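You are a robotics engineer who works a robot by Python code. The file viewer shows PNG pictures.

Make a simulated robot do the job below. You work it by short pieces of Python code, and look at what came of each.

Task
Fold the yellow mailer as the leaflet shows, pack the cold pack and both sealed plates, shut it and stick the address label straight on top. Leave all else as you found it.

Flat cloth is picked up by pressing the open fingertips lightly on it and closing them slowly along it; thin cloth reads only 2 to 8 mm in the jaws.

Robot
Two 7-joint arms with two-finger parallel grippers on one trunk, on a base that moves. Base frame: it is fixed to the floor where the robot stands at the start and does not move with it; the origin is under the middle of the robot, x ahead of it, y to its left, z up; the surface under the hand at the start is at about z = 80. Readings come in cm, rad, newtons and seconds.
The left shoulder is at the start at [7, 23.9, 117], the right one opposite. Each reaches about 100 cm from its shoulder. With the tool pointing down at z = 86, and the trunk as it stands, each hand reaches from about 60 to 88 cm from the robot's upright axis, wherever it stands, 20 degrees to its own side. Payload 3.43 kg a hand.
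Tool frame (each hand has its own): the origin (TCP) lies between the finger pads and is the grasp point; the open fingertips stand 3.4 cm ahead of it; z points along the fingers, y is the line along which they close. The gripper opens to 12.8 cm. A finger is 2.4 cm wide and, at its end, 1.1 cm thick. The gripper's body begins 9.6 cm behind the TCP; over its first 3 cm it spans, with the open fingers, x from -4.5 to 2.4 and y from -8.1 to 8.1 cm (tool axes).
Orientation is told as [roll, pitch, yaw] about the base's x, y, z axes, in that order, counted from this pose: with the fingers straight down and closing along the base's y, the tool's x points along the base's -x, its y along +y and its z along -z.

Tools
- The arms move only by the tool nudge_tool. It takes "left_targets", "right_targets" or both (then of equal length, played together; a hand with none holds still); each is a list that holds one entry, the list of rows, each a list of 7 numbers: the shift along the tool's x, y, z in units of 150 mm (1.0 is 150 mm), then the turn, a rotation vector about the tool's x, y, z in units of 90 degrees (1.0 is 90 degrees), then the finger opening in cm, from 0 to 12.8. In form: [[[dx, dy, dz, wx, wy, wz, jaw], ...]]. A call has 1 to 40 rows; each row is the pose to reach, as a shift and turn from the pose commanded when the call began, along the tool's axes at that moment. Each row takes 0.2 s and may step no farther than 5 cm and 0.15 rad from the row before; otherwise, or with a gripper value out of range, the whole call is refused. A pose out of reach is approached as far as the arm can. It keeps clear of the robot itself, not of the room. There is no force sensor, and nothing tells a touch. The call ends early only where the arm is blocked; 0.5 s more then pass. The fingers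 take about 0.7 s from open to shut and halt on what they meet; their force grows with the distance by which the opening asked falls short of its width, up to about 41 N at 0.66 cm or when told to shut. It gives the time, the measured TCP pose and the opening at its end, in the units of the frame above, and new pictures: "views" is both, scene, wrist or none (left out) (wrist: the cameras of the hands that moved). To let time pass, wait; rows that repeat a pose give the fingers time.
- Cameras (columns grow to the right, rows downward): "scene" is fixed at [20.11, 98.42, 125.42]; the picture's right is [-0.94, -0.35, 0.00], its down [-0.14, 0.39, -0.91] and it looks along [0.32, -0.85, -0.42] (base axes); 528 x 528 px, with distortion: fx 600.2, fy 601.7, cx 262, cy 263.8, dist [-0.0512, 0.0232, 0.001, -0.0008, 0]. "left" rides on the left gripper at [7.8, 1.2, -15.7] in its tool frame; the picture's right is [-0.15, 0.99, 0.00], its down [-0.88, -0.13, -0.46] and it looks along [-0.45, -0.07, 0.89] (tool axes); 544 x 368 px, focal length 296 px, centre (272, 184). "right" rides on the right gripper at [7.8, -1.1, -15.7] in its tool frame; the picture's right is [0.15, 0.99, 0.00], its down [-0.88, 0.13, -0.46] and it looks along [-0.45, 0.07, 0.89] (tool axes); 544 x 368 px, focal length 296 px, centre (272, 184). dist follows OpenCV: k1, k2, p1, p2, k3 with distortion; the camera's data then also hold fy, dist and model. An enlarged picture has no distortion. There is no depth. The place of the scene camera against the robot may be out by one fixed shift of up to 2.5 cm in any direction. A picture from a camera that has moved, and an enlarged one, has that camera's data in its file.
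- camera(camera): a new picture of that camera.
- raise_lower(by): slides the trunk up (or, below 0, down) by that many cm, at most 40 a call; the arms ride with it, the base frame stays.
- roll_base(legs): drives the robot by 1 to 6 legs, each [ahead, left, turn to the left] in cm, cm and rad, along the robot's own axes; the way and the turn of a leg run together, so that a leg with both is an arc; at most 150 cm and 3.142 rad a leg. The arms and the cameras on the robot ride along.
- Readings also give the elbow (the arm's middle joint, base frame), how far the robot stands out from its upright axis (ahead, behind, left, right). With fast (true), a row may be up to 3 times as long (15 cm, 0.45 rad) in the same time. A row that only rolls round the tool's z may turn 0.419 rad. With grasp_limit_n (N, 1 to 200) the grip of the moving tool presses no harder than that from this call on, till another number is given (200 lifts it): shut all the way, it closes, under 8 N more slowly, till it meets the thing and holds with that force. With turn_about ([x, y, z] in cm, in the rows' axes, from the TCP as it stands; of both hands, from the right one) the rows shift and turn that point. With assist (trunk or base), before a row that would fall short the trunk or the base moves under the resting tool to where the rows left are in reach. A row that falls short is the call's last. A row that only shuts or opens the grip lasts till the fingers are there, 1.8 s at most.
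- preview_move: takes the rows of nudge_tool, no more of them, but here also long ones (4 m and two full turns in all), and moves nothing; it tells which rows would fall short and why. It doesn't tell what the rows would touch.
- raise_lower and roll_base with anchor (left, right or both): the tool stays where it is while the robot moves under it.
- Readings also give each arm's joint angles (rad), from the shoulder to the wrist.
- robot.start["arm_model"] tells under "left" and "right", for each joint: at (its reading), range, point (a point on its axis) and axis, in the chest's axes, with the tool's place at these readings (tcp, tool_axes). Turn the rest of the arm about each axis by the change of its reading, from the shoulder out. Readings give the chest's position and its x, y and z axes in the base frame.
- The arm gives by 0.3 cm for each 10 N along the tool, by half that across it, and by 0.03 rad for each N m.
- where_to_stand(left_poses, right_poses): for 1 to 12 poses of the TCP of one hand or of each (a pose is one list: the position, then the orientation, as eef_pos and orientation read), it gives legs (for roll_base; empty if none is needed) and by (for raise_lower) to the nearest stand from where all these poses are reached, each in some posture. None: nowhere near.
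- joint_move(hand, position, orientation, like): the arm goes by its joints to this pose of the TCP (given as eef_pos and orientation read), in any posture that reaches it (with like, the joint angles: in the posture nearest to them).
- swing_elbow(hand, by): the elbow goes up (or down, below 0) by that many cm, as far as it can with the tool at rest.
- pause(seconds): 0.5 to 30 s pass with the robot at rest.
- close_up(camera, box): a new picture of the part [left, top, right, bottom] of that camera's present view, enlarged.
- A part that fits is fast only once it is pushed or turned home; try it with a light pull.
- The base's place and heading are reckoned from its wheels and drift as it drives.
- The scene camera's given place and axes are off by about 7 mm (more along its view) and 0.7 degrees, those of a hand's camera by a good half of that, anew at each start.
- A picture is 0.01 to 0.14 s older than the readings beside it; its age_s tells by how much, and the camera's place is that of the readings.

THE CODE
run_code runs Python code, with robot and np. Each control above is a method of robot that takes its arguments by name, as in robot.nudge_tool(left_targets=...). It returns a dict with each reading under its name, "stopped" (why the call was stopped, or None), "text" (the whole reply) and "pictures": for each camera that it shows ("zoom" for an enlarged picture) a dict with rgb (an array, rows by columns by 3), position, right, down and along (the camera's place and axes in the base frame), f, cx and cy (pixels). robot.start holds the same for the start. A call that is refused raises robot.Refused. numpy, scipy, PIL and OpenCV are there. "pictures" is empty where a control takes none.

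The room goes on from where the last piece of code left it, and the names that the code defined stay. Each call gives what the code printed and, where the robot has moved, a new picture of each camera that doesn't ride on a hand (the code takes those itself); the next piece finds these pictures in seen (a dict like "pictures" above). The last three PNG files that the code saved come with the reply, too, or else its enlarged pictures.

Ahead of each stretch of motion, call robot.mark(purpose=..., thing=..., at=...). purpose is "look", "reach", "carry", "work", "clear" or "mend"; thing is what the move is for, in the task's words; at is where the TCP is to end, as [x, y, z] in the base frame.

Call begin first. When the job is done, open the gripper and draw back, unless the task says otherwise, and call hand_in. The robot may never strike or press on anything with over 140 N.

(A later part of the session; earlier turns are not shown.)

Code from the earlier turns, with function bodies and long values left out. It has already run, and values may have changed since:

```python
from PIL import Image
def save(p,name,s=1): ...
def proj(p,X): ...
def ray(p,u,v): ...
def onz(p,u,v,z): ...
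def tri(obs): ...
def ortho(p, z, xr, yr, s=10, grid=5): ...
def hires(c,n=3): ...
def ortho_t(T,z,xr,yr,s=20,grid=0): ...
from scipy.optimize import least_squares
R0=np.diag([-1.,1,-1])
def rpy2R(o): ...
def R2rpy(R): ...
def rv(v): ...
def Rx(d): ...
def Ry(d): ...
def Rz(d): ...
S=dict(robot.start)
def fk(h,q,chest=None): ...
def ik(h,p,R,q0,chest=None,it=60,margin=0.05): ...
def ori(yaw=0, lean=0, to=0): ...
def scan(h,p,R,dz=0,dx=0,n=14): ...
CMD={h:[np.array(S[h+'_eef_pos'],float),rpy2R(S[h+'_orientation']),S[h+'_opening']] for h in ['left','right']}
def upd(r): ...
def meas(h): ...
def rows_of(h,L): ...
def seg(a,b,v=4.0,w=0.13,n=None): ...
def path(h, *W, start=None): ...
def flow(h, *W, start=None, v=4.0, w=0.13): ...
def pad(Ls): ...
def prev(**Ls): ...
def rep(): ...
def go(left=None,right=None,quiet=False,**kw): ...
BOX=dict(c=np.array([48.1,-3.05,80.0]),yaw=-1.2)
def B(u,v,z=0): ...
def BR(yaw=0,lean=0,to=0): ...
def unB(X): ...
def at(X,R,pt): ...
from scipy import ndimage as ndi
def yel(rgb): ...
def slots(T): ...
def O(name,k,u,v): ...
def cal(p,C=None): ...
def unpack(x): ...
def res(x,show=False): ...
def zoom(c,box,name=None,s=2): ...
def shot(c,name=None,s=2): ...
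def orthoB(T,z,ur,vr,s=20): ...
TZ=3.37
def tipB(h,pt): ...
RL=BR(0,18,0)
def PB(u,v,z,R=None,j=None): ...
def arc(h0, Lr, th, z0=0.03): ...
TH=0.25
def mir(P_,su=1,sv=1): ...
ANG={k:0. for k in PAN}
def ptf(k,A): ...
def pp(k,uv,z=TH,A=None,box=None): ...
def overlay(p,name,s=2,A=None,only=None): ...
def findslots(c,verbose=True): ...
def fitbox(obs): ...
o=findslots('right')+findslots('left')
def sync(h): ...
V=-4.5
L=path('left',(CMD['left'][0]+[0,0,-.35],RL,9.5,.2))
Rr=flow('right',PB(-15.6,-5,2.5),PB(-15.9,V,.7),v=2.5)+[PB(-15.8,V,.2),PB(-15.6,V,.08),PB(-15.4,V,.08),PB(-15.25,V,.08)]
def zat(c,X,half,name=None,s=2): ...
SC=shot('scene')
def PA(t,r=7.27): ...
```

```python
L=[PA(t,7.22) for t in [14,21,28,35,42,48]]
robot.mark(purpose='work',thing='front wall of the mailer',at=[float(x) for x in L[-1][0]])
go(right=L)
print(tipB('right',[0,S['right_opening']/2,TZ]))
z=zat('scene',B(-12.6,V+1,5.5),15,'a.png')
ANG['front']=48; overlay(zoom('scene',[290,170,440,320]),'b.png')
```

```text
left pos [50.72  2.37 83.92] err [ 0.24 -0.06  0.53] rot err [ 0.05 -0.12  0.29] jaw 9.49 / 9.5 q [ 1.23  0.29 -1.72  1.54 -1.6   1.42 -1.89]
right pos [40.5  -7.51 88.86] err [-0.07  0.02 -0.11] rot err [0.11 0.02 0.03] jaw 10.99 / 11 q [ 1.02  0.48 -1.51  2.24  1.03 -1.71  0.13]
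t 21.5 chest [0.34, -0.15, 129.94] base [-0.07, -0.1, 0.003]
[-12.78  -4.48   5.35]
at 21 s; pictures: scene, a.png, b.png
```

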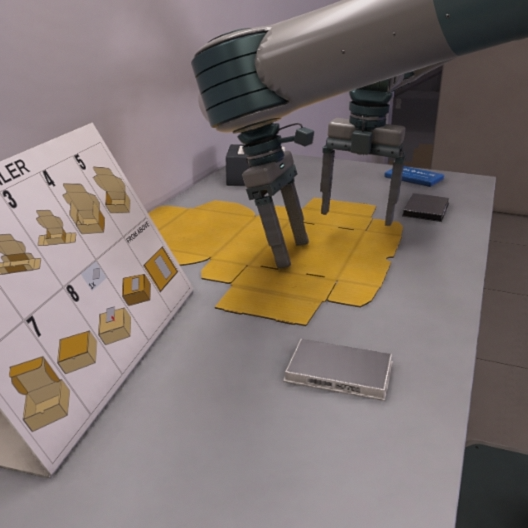

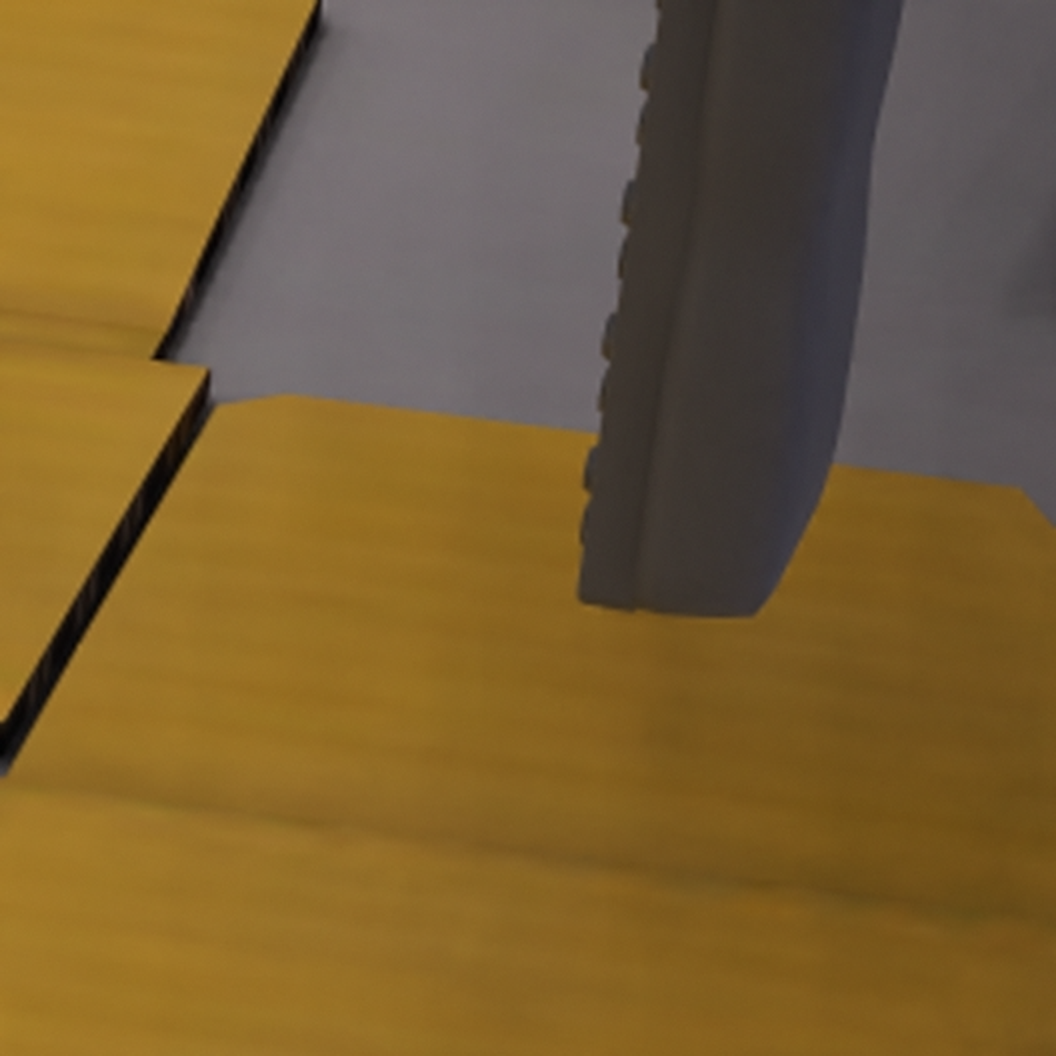

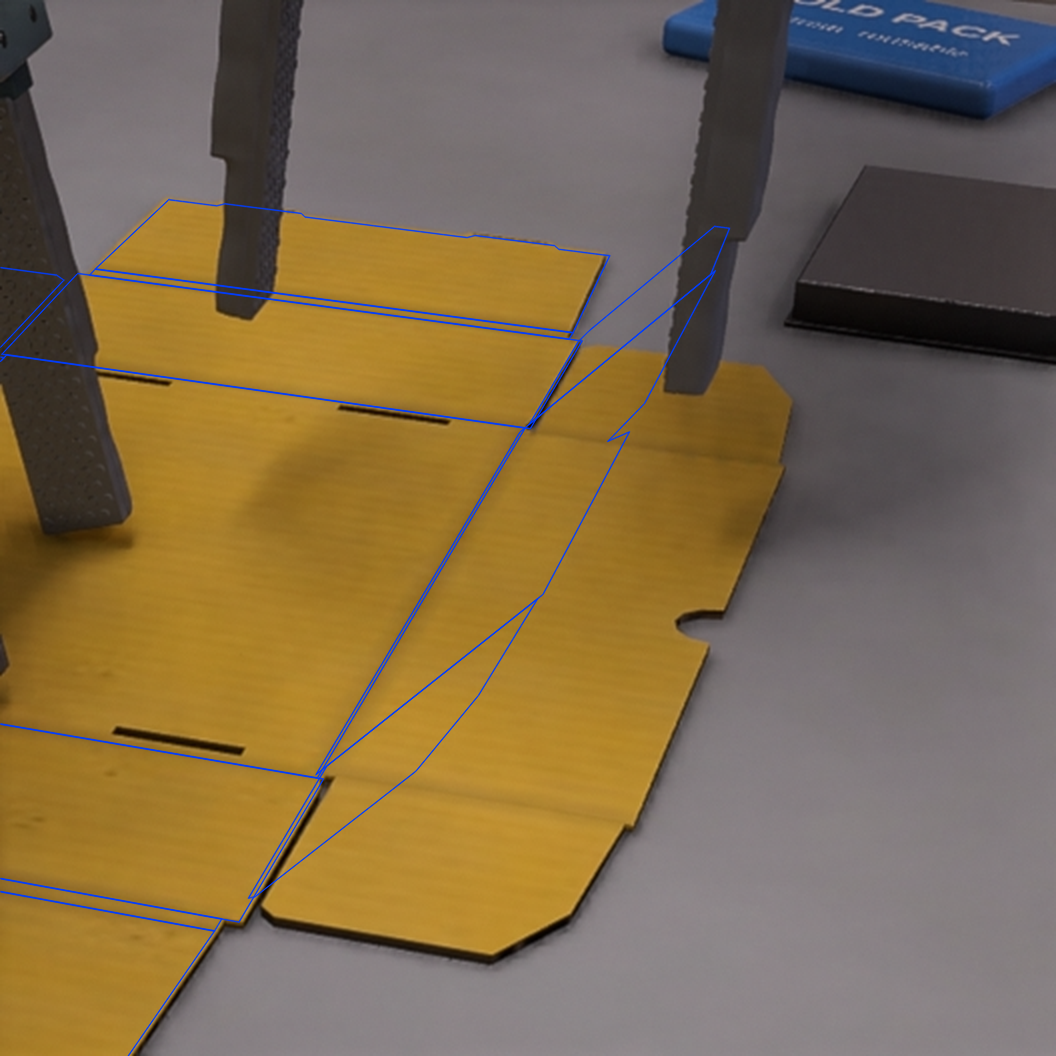

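```python
ANG['front']=0
fitbox(findslots('right')+findslots('left'))
sync('right')
L=path('left',(CMD['left'][0]+[0,0,-.3],RL,9.5,.2))
Rr=flow('right',PB(-15.5,V,2.5),PB(-15.9,V,.7),v=2.5)+[PB(-15.8,V,.25),PB(-15.6,V,.05),PB(-15.4,V,.05),PB(-15.2,V,.05),PB(-15.05,V,.08)]
robot.mark(purpose='mend',thing='front wall of the mailer',at=[float(x) for x in Rr[-1][0]])
go(left=L,right=Rr)
def fin():
    p,R,j=meas('right'); a=unB(p+R@[0,j/2,TZ]); c=unB(CMD['right'][0]+CMD['right'][1]@[0,CMD['right'][2]/2,TZ]); return a,a-c
def flat_front():
    p=shot('scene'); uv=proj(p,B(-12.5,18.6,TH)).astype(int); return yel(p['rgb'])[uv[1],uv[0]]>.25
ims=[zat('scene',B(-15.4,V+1,.3),12)['rgb']]; print(fin())
for t in [6,11,16,21,26]:
    go(right=[PA(t-2.5,7.15),PA(t,7.15)],quiet=True); a,e=fin(); print(t,a,e,'left',meas('left')[0]-CMD['left'][0],S['chest position'])
    ims.append(zat('scene',B(*(a+[0,1,0])),12)['rgb'])
    if t>8 and flat_front(): print('fell'); break
while len(ims)<6: ims.append(ims[-1]*0)
Image.fromarray(np.vstack([np.hstack(ims[:3]),np.hstack(ims[3:6])])).save('a.png')
```

```text
right (1, -1) off [ 0.19 -0.07] [3.26 0.47]
right (-1, -1) off [ 0.17 -0.13] [3.27 0.48]
left (1, -1) off [-0.01 -0.08] [3.27 0.42]
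left (-1, 1) off [-0.14 -0.11] [3.26 0.44]
box [47.95 -3.18  0.16] res [-0.08  0.02 -0.06 -0.01  0.12  0.02  0.02 -0.03]
left pos [50.72  2.37 83.91] err [ 0.24 -0.06  0.82] rot err [ 0.05 -0.12  0.29] jaw 9.49 / 9.5 q [ 1.23  0.29 -1.72  1.54 -1.59  1.42 -1.9 ]
right pos [38.09 -7.69 83.59] err [-0.19  0.07  0.  ] rot err [-0.4   0.14  0.14] jaw 11.05 / 11 q [ 0.94  0.49 -1.58  2.21  0.9  -1.66  0.13]
t 23.4 chest [0.23, -0.12, 129.93] base [-0.07, -0.1, 0.003]
(array([-15.27,  -4.47,   0.09]), array([-0.22,  0.03,  0.01]))
6 [-15.38  -4.36   0.86] [-0.39  0.14  0.02] left [ 0.26 -0.07  0.82] [0.23, -0.14, 129.93]
11 [-15.27  -4.43   1.46] [-0.37  0.07 -0.  ] left [ 0.27 -0.07  0.82] [0.24, -0.13, 129.93]
fell
at 25 s; pictures: scene, a.png
```

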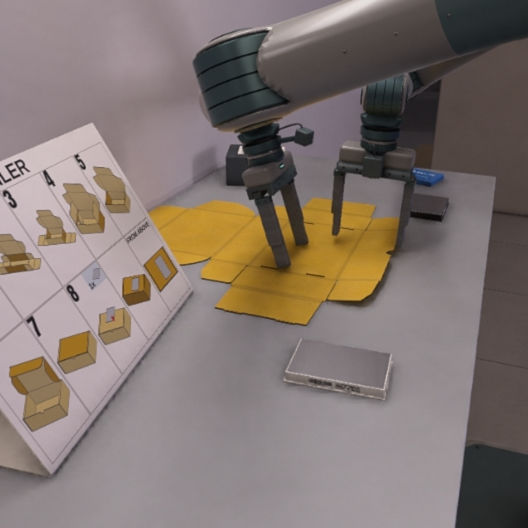

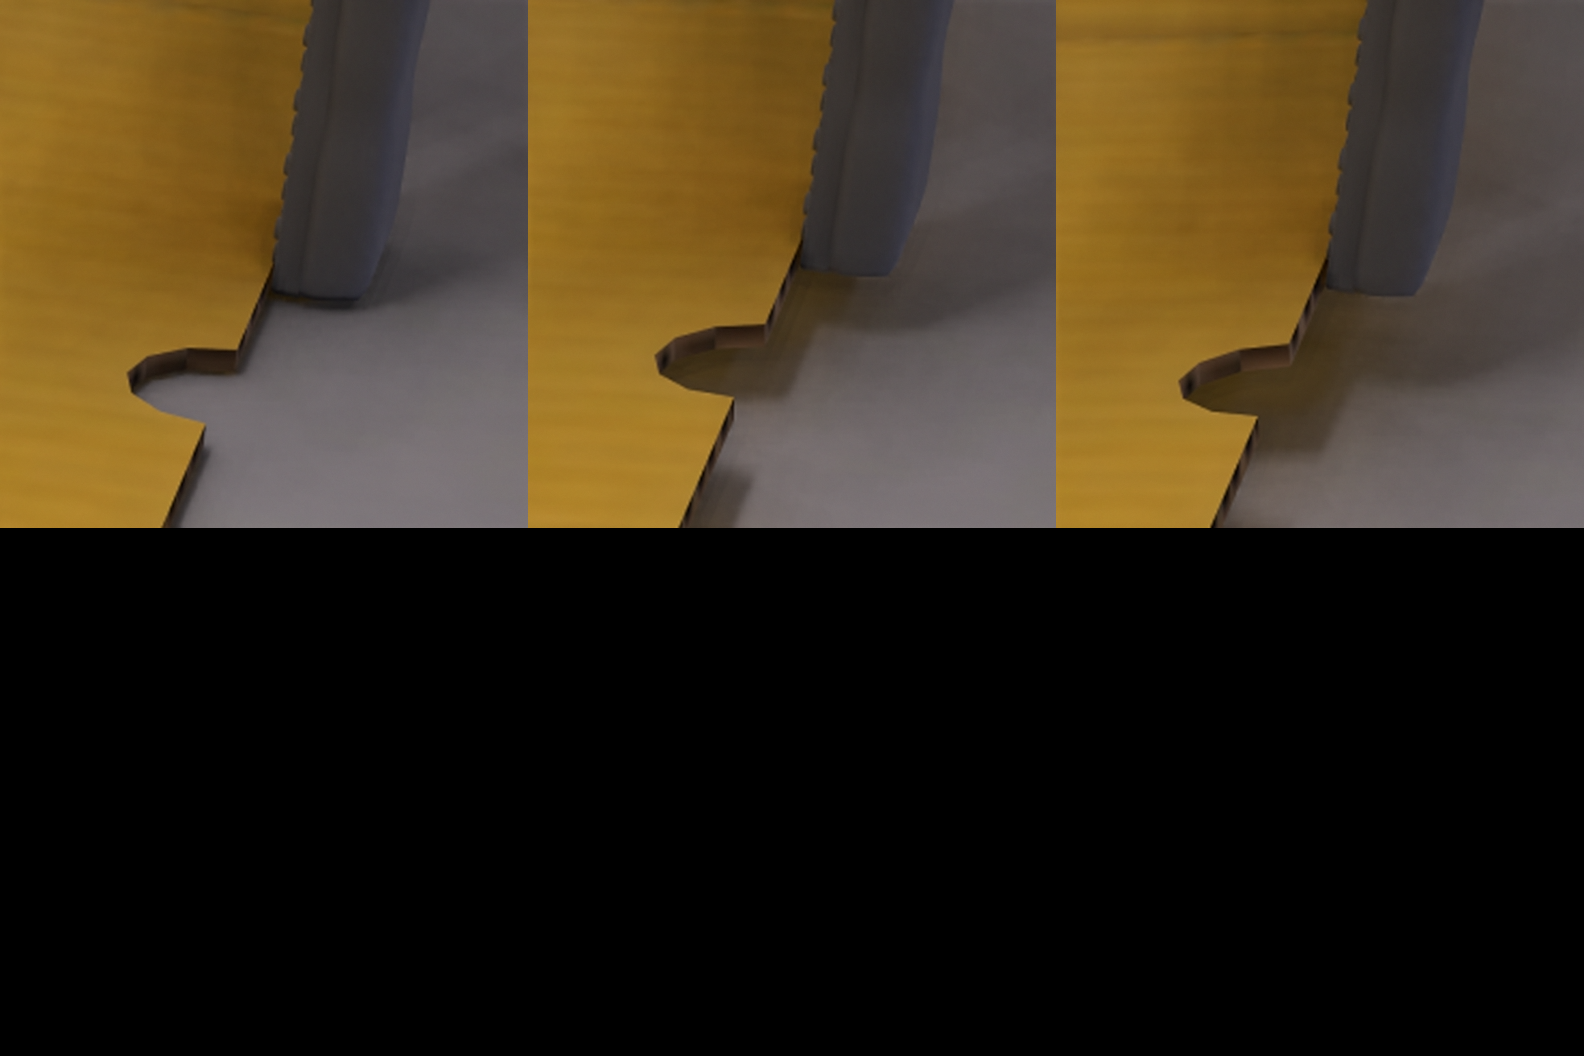

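```python
ims=[]
robot.mark(purpose='work',thing='front wall of the mailer',at=[float(x) for x in PA(47,7.15)[0]])
for t in [17,23,29,35,41,47]:
    go(right=[PA(t-3,7.15),PA(t,7.15)],quiet=True); a,e=fin(); rad=-e[0]*np.cos(np.radians(t))+e[2]*np.sin(np.radians(t)); print(t,a,e,'rad',round(rad,2),'left',meas('left')[0]-CMD['left'][0],S['chest position'])
    ims.append(zat('scene',B(*(a+[0,1,0])),12)['rgb'])
    if rad<.12: print('fell'); break
while len(ims)<6: ims.append(ims[-1]*0)
Image.fromarray(np.vstack([np.hstack(ims[:3]),np.hstack(ims[3:6])])).save('a.png')
```

```text
17 [-14.81  -4.49   2.21] [-0.09  0.01  0.02] rad 0.09 left [ 0.27 -0.07  0.82] [0.32, 0.06, 129.92]
fell
at 26 s; pictures: scene, a.png
```

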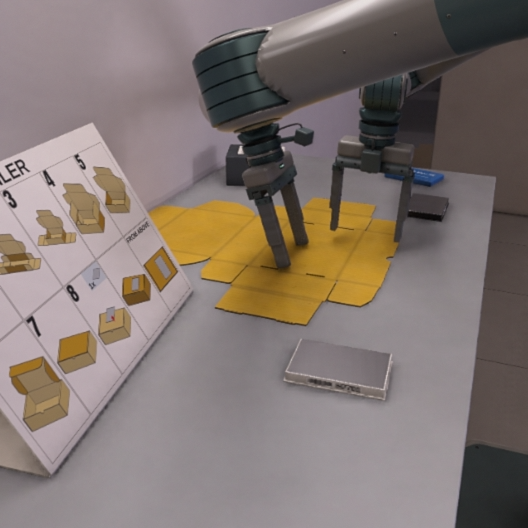

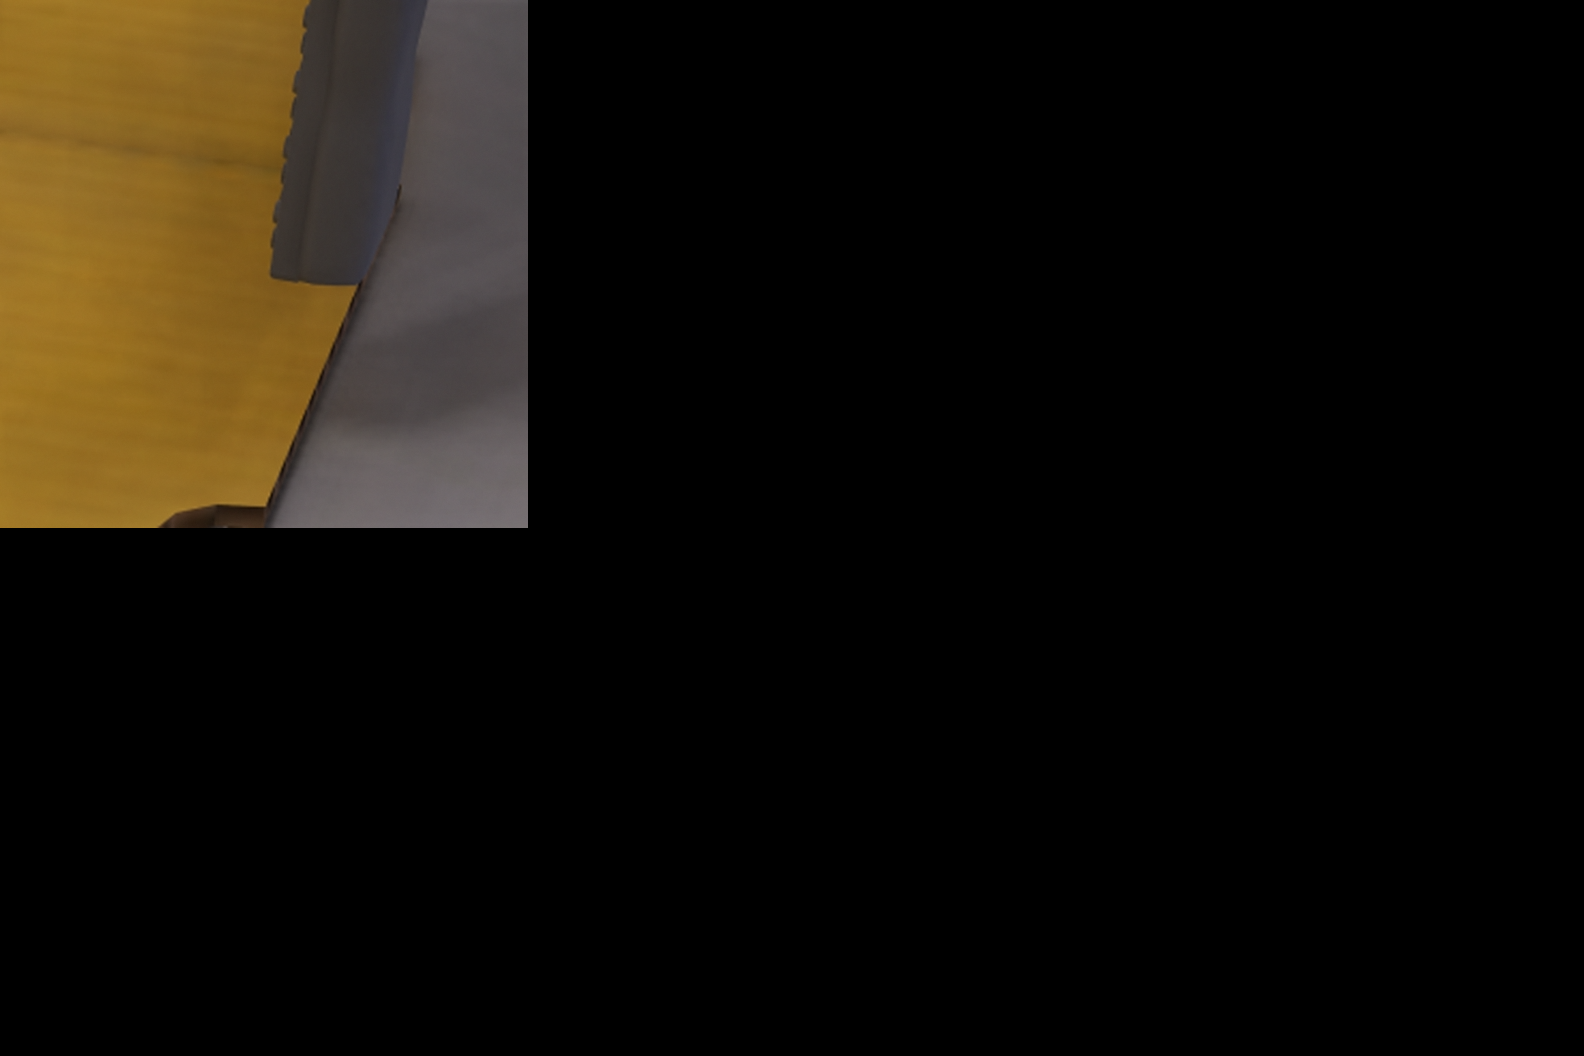

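```python
fitbox(findslots('right')+findslots('left'))
sync('right')
def RF(roll,tilt,psi): return Rz(BOX['yaw'])@Ry(-tilt)@Rx(roll)@Rz(90+psi)@R0
def PC(u,v,z,R,pt,j=11): return (at(B(u,v,z),R,[pt[0],j/2,TZ-pt[1]]),R,j)
def AC(t,r,v,R,pt,j=11): return PC(-7.88-r*np.cos(np.radians(t)),v,0.1+r*np.sin(np.radians(t)),R,pt,j)
C1=(-1.15,0); R1=RF(0,2.2,-2.5); V1=-3.3
Rr=[PC(-15.8,V1,1.4,R1,C1),PC(-15.9,V1,.6,R1,C1),PC(-15.8,V1,.2,R1,C1),PC(-15.6,V1,.07,R1,C1),PC(-15.35,V1,.07,R1,C1),PC(-15.1,V1,.08,R1,C1)]
Rr+=[AC(t,7.18,V1,RF(ro,2.2,-2.5),C1) for t,ro in [(2,3),(4,8),(6,14),(8,20)]]
M=(1.15,0.84); V2=V1-2.3/np.cos(np.radians(20))
Rr+=[AC(8,7.2,V2,RF(20,4,1),M),AC(8.5,7.18,V2,RF(20,6,3),M)]
robot.mark(purpose='mend',thing='front wall of the mailer',at=[float(x) for x in Rr[-1][0]])
if prev(right=Rr):
    go(right=Rr); print(fin())
    zat('scene',B(-15,V+1,1),15,'a.png'); zat('right',B(-15.3,V,1),50,'b.png')
```

```text
right (1, -1) off [0.26 0.02] [3.29 0.47]
right (-1, -1) off [0.2  0.04] [3.28 0.47]
left (1, -1) off [-0.07 -0.02] [3.27 0.43]
left (-1, 1) off [-0.01  0.01] [3.27 0.44]
box [48.01 -3.17  0.43] res [-0.14  0.01 -0.07 -0.05  0.19  0.06  0.02 -0.02]
preview 12 every row is in reach
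left pos [50.74  2.38 83.89] err [ 0.26 -0.05  0.8 ] rot err [-0.01 -0.41  0.65] jaw 9.48 / 9.5 q [ 1.23  0.29 -1.72  1.54 -1.6   1.42 -1.89]
right pos [37.93 -8.58 84.52] err [-0.24 -0.08  0.01] rot err [-0.05  0.65  0.03] jaw 11.09 / 11 q [ 0.85  0.73 -1.52  2.31  0.8  -1.25 -0.09]
t 28.8 chest [0.19, -0.1, 130.02] base [-0.07, -0.1, 0.003]
(array([-15.33,  -4.47,   0.82]), array([-0.33, -0.08,  0.06]))
at 29 s; pictures: scene, a.png, b.png
```

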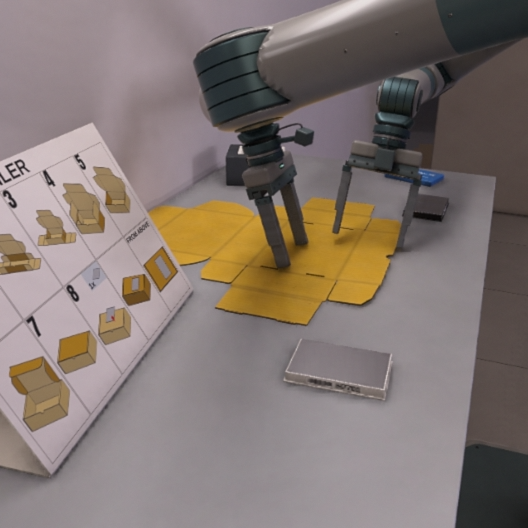

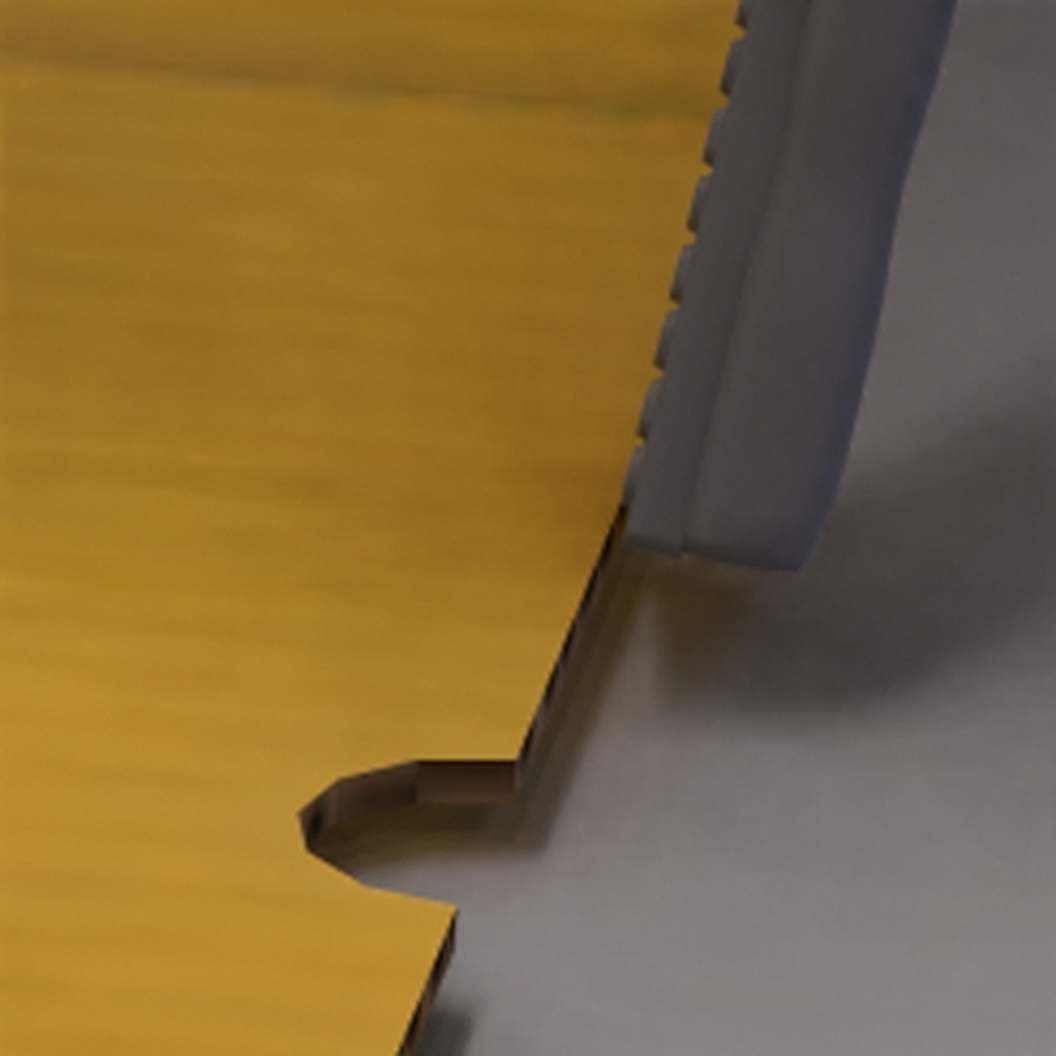

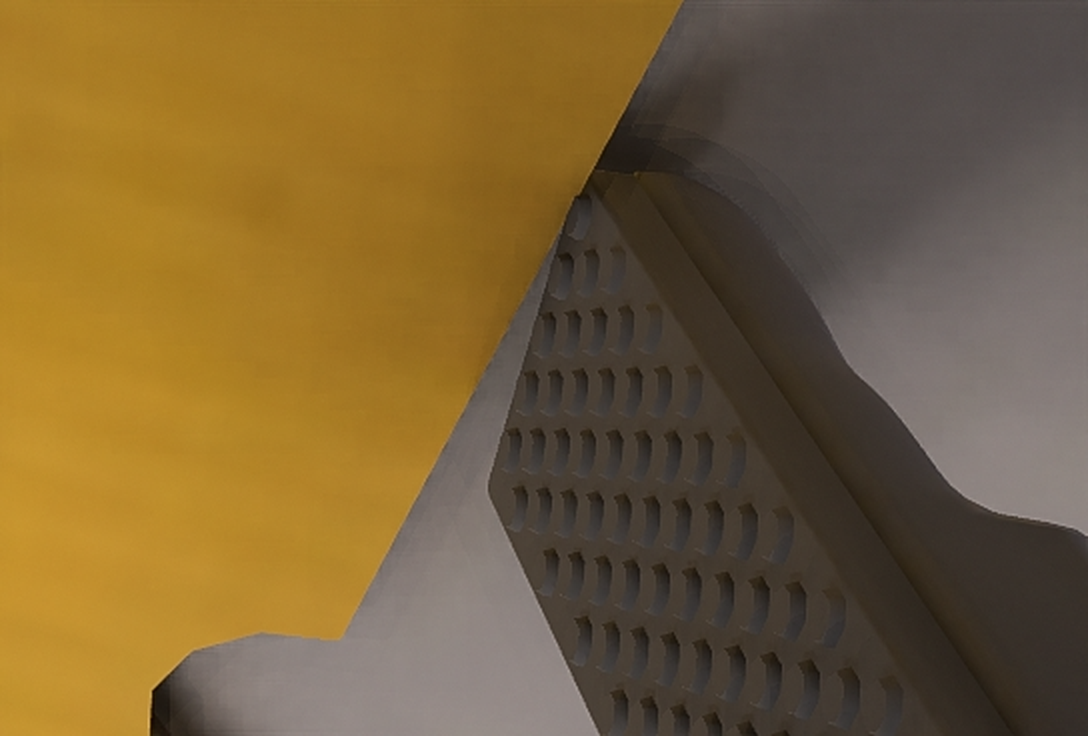

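```python
z=zat('scene',B(-15,V+1,1),15)
zr=zat('right',B(-15.3,V,1),50)
def fitang(k,obs,lo=-20,hi=200,z=TH):
    # obs: (picture,(u,v) flat point[,z],(px,py) in the doubled picture)
    best=None
    for a in np.arange(lo,hi,.25):
        A=dict(ANG); A[k]=a; e=[proj(o[0],pp(k,o[1][:2],o[1][2] if len(o[1])>2 else z,A)[0])*2-o[2] for o in obs]; c=np.sum(np.square(e))
        if best is None or c<best[0]: best=(c,a,e)
    print(k,best[1],best[2]); return best[1]
fitang('front',[(z,(-15.42,-1.05),(517,760)),(z,(-15.42,1.05),(456,908))],-5,20)
X,e=tri([(z,517/2,760/2),(zr,343/2,638/2)]); print(unB(X),e)
p,R,j=meas('right')
for sx in (1,-1): print(unB(p+R@[1.18*sx,j/2+.09,3.35]),2*proj(z,p+R@[1.18*sx,j/2+.09,3.35]),2*proj(zr,p+R@[1.18*sx,j/2+.09,3.35]))
```

```text
front 3.25 [array([17.47,  2.35]), array([23.21, -5.94])]
[-15.18  -1.17   0.6 ] [array([-9.2,  0.2]), array([7.3, 1.8])]
[-15.32  -5.58   0.44] [630.98 510.42] [612.92 196.57]
[-15.52  -3.37   1.22] [623.5  532.52] [515.81 519.38]
at 29 s; pictures: 170_zoom.png, 172_zoom.png
```

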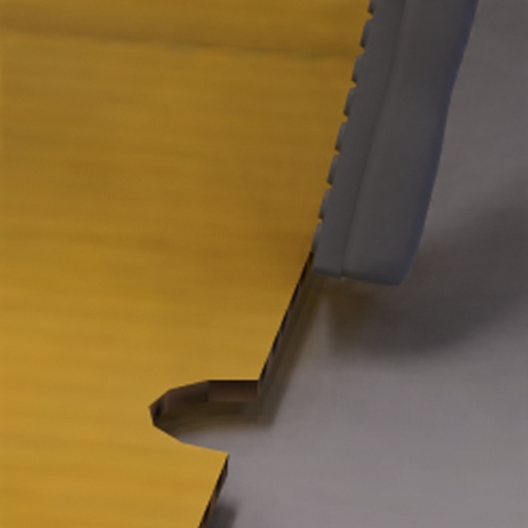

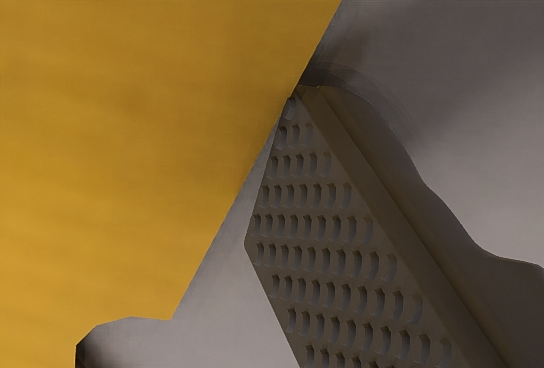

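```python
M=(1.15,0.1); V2=-5.5
def radial(t):
    a,e=fin(); return -e[0]*np.cos(np.radians(t))+e[2]*np.sin(np.radians(t))
ims=[]
robot.mark(purpose='work',thing='front wall of the mailer',at=[float(x) for x in AC(24,7.15,V2,RF(20,6,3),M)[0]])
for t in [12,18,24]:
    go(right=[AC(x,7.12,V2,RF(20,6,3),M) for x in ([5,8.5,12] if t==12 else [t-3,t])],quiet=True); a,e=fin(); print(t,a,e,'rad',round(radial(t),2),S['chest position'])
    ims.append(zat('scene',B(*(a+[0,1,0])),12)['rgb'])
    if radial(t)<.14: print('fell'); break
while len(ims)<3: ims.append(ims[-1]*0)
Image.fromarray(np.hstack(ims[:3])).save('a.png')
```

```text
12 [-15.21  -4.5    1.92] [-0.28 -0.11  0.05] rad 0.28 [0.21, -0.09, 130.01]
18 [-15.02  -4.44   2.48] [-0.27 -0.05 -0.11] rad 0.23 [0.21, -0.1, 130.01]
24 [-14.79  -4.59   3.25] [-0.32 -0.2  -0.04] rad 0.28 [0.22, -0.1, 130.02]
at 31 s; pictures: scene, a.png
```

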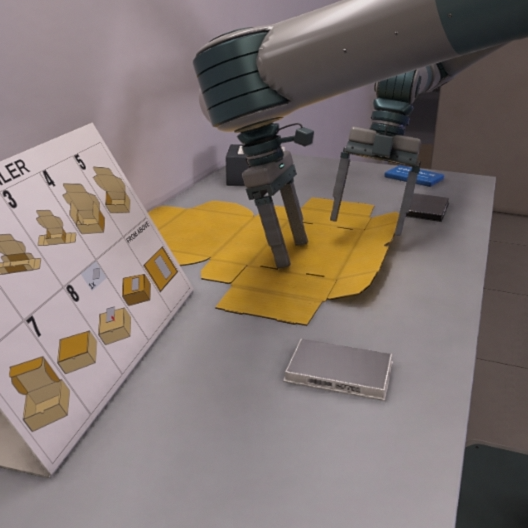

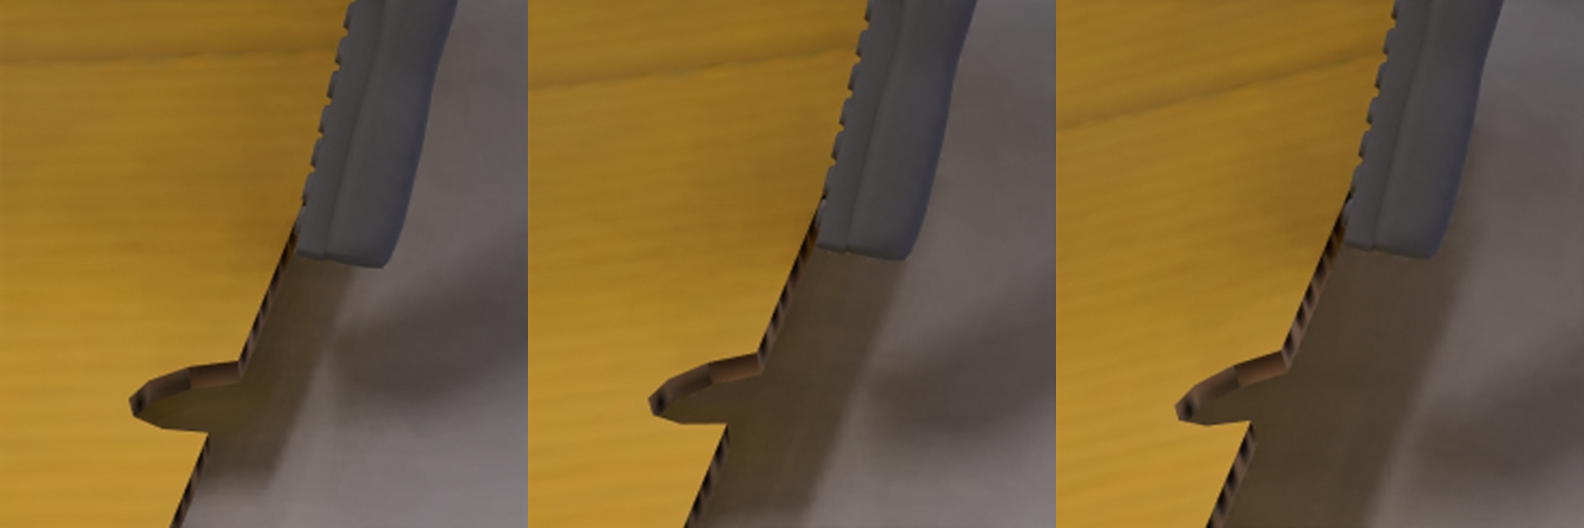

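```python
ims=[]
robot.mark(purpose='work',thing='front wall of the mailer',at=[float(x) for x in AC(56,6.8,V2,RF(20,12,3),M)[0]])
for seq in [[(30,7.12,7),(36,7.1,8),(42,7.06,10)],[(49,6.98,11),(56,6.8,12)]]:
    go(right=[AC(t,r,V2,RF(20,ti,3),M) for t,r,ti in seq],quiet=True); t=seq[-1][0]; a,e=fin(); print(t,a,e,'rad',round(radial(t),2),S['chest position'])
    ims.append(zat('scene',B(*(a+[0,1,0])),12)['rgb'])
Image.fromarray(np.hstack(ims)).save('a.png'); shot('right','b.png')
```

```text
42 [-13.55  -4.52   5.16] [-0.32 -0.13  0.05] rad 0.27 [0.17, -0.1, 130.02]
56 [-11.95  -4.43   6.16] [-0.15 -0.04  0.15] rad 0.2 [0.21, -0.09, 130.02]
at 33 s; pictures: scene, a.png, b.png
```

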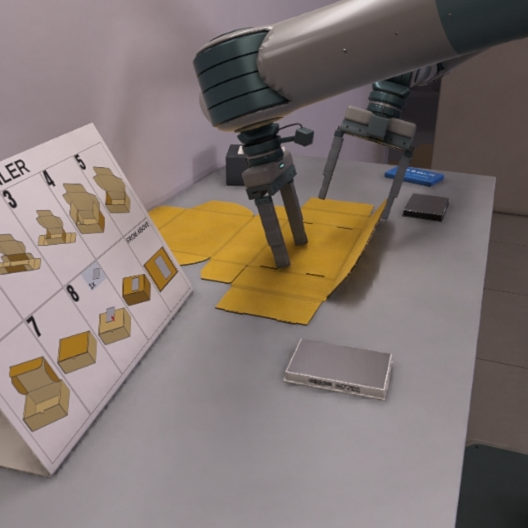

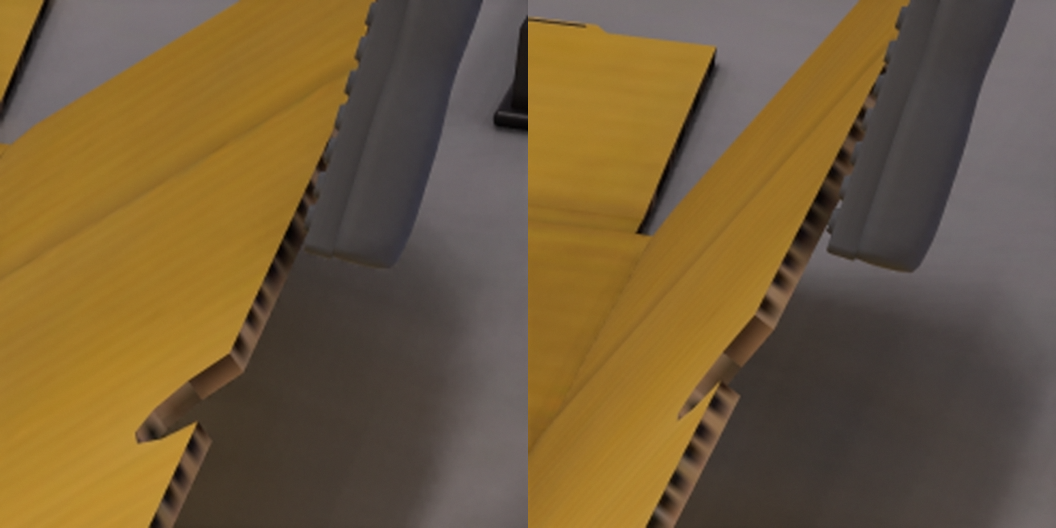

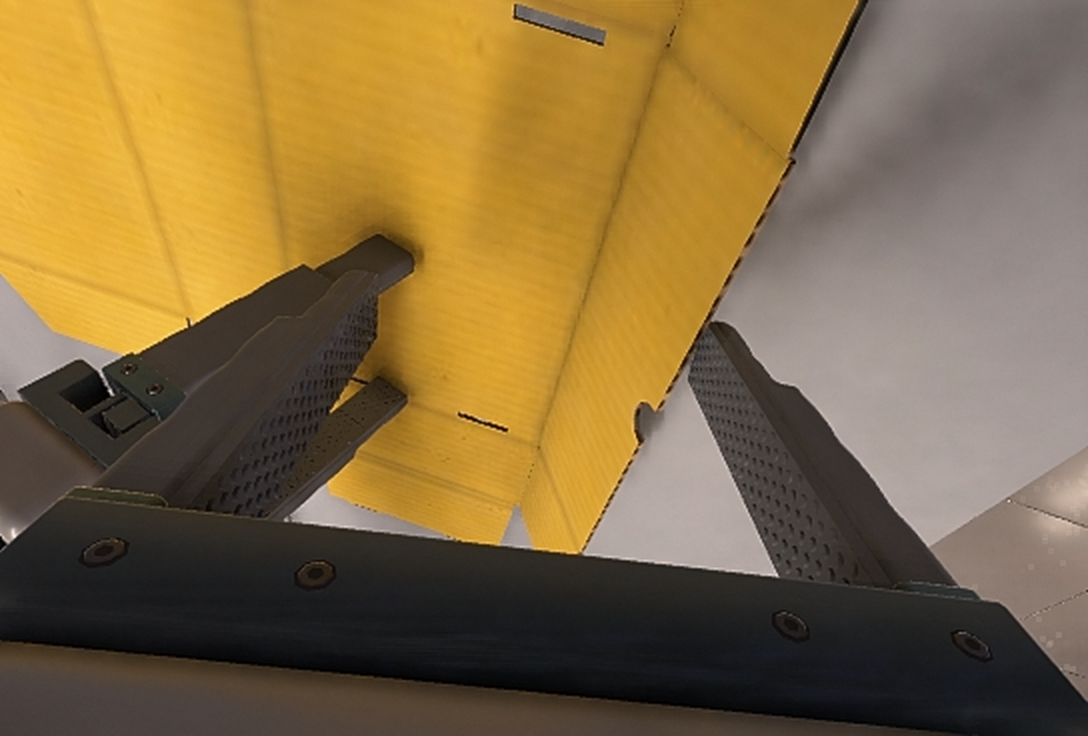

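```python
RW=RF(20,12,0); M=(1.15,0)
def WC(t,r,v=V2,R=None,j=11):
    a=np.radians(t); return PC(-7.88-r*np.cos(a)-.13*np.sin(a),v,.2+r*np.sin(a)-.13*np.cos(a),RW if R is None else R,M,j)
Lp=[WC(t,r) for t,r in [(65,6.55),(75,6.3),(86,6.1),(97,6),(108,6),(116,6),(120,6)]]
robot.mark(purpose='work',thing='front wall of the mailer',at=[float(x) for x in Lp[-1][0]])
if prev(right=Lp):
    go(right=Lp); print(fin()); ANG['front']=120
    overlay(zoom('scene',[250,170,410,330]),'a.png')
    go(right=[WC(t,6) for t in [110,98,86,75]]); print(fin()); ANG['front']=90
    zs=zoom('scene',[250,170,410,330]); overlay(zs,'b.png'); pr_=shot('right'); overlay(pr_,'c.png')
```

```text
preview 7 every row is in reach
left pos [50.79  2.37 83.89] err [ 0.31 -0.06  0.8 ] rot err [-0.01 -0.47  0.82] jaw 9.48 / 9.5 q [ 1.23  0.29 -1.72  1.54 -1.6   1.42 -1.89]
right pos [47.77 -8.76 90.17] err [ 0.07 -0.02  0.15] rot err [0.52 0.61 0.1 ] jaw 11.04 / 11 q [ 0.98  0.73 -1.42  2.21  0.94 -1.24 -0.16]
t 35.1 chest [0.26, -0.2, 130.05] base [-0.07, -0.1, 0.003]
(array([-5.07, -4.41,  6.06]), array([0.  , 0.01, 0.21]))
left pos [50.79  2.37 83.89] err [ 0.31 -0.06  0.8 ] rot err [-0.01 -0.47  0.82] jaw 9.48 / 9.5 q [ 1.23  0.29 -1.72  1.54 -1.6   1.42 -1.89]
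right pos [43.18 -8.92 90.54] err [ 0.04 -0.15  0.02] rot err [0.44 0.12 0.16] jaw 11.01 / 11 q [ 0.94  0.74 -1.43  2.34  0.85 -1.31 -0.06]
t 36.4 chest [0.3, -0.21, 130.05] base [-0.07, -0.1, 0.003]
(array([-9.61, -4.55,  6.39]), array([ 0.03, -0.13,  0.04]))
at 36 s; pictures: scene, a.png, b.png, c.png
```

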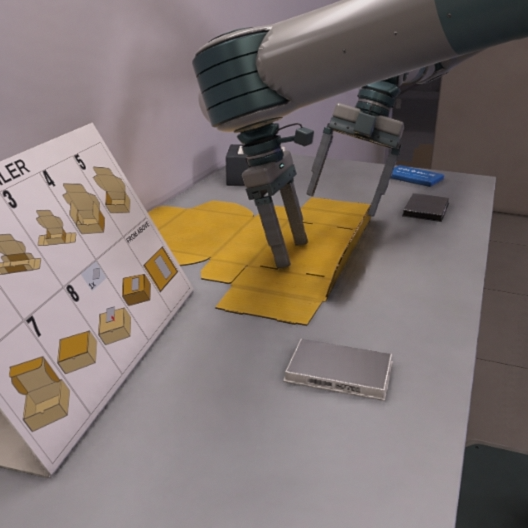

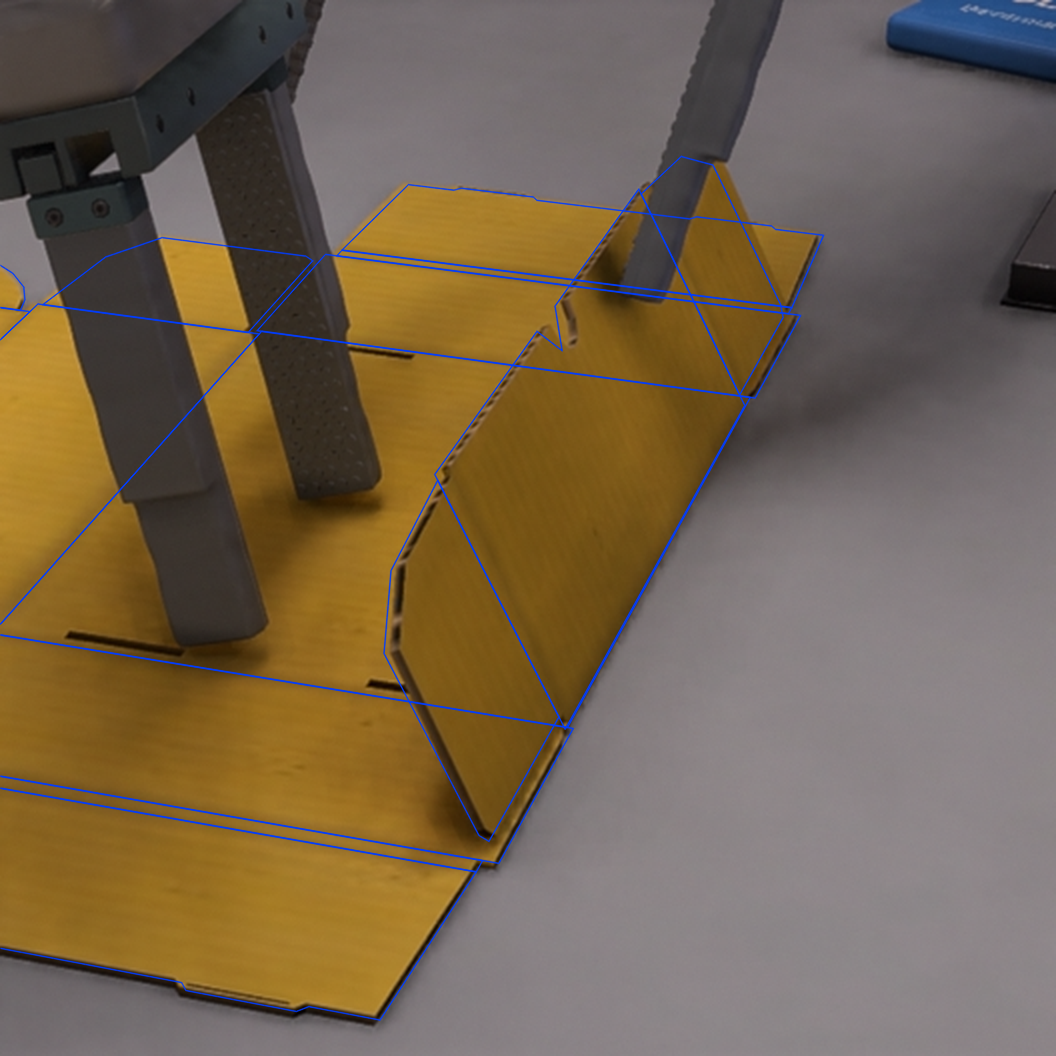

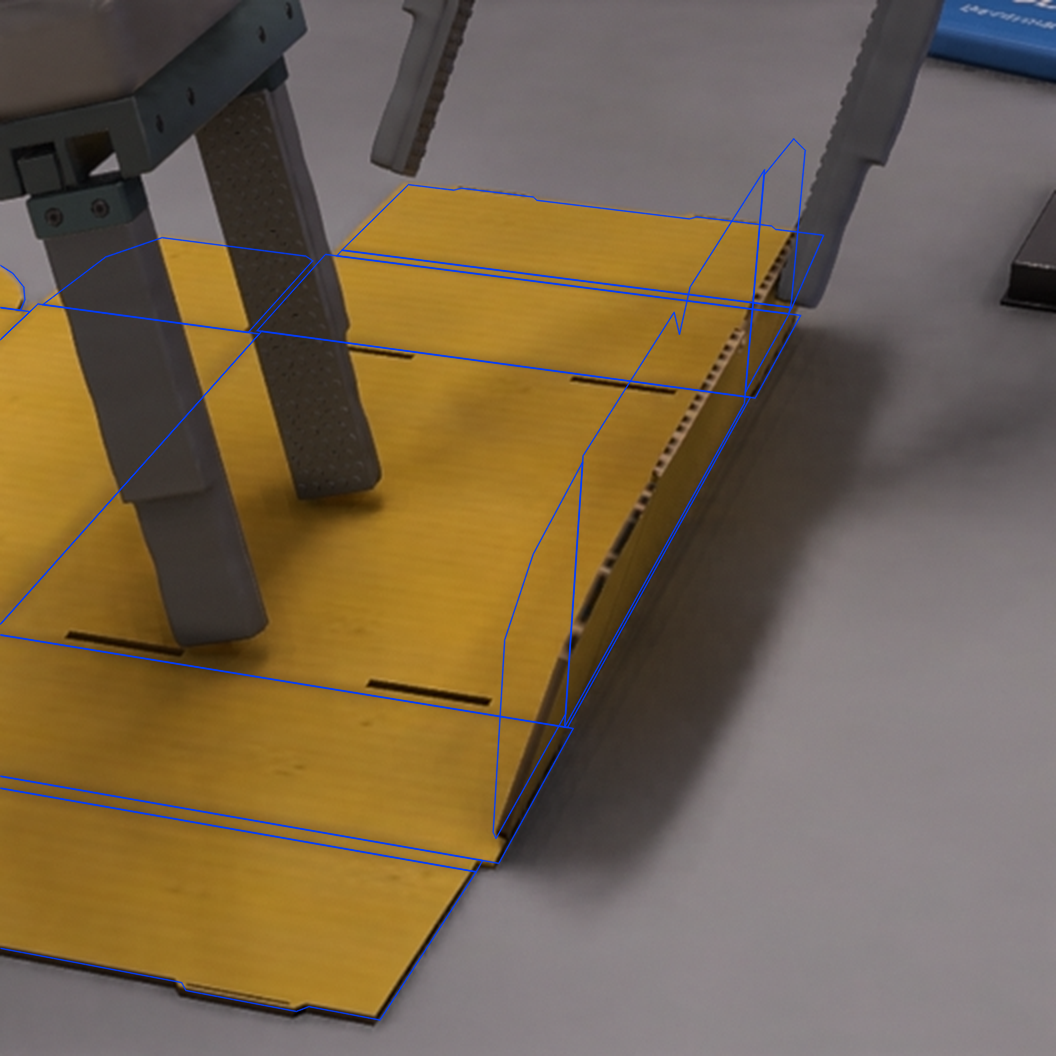

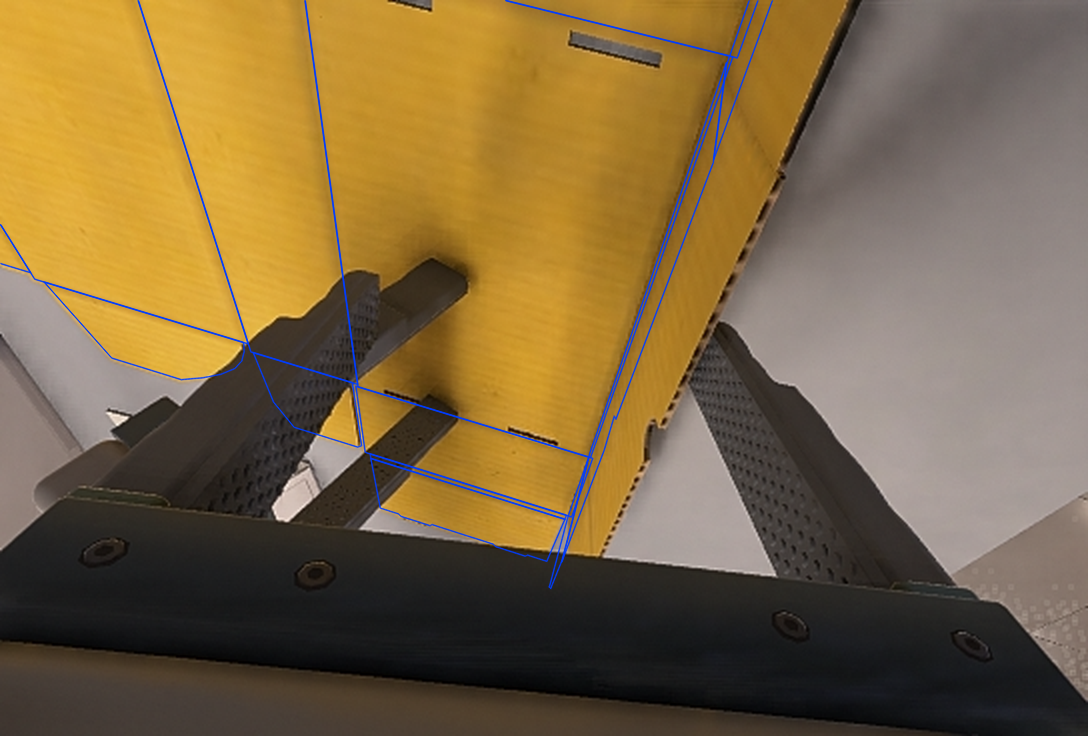

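```python
go(right=[WC(t,r) for t,r in [(64,6.2),(53,6.5),(44,6.9)]]); print(fin()); ANG['front']=60
zs=zoom('scene',[250,170,410,330]); overlay(zs,'b.png'); pr_=shot('right'); overlay(pr_,'c.png')
```

```text
left pos [50.79  2.37 83.89] err [ 0.31 -0.06  0.8 ] rot err [-0.01 -0.47  0.82] jaw 9.48 / 9.5 q [ 1.23  0.29 -1.72  1.54 -1.6   1.42 -1.89]
right pos [39.68 -8.88 89.42] err [-0.08 -0.08 -0.04] rot err [0.5  0.07 0.02] jaw 11.01 / 11 q [ 0.9   0.75 -1.47  2.41  0.76 -1.33  0.  ]
t 37.5 chest [0.28, -0.21, 130.03] base [-0.07, -0.1, 0.003]
(array([-13.11,  -4.46,   5.26]), array([-0.09, -0.04, -0.02]))
at 37 s; pictures: scene, b.png, c.png
```

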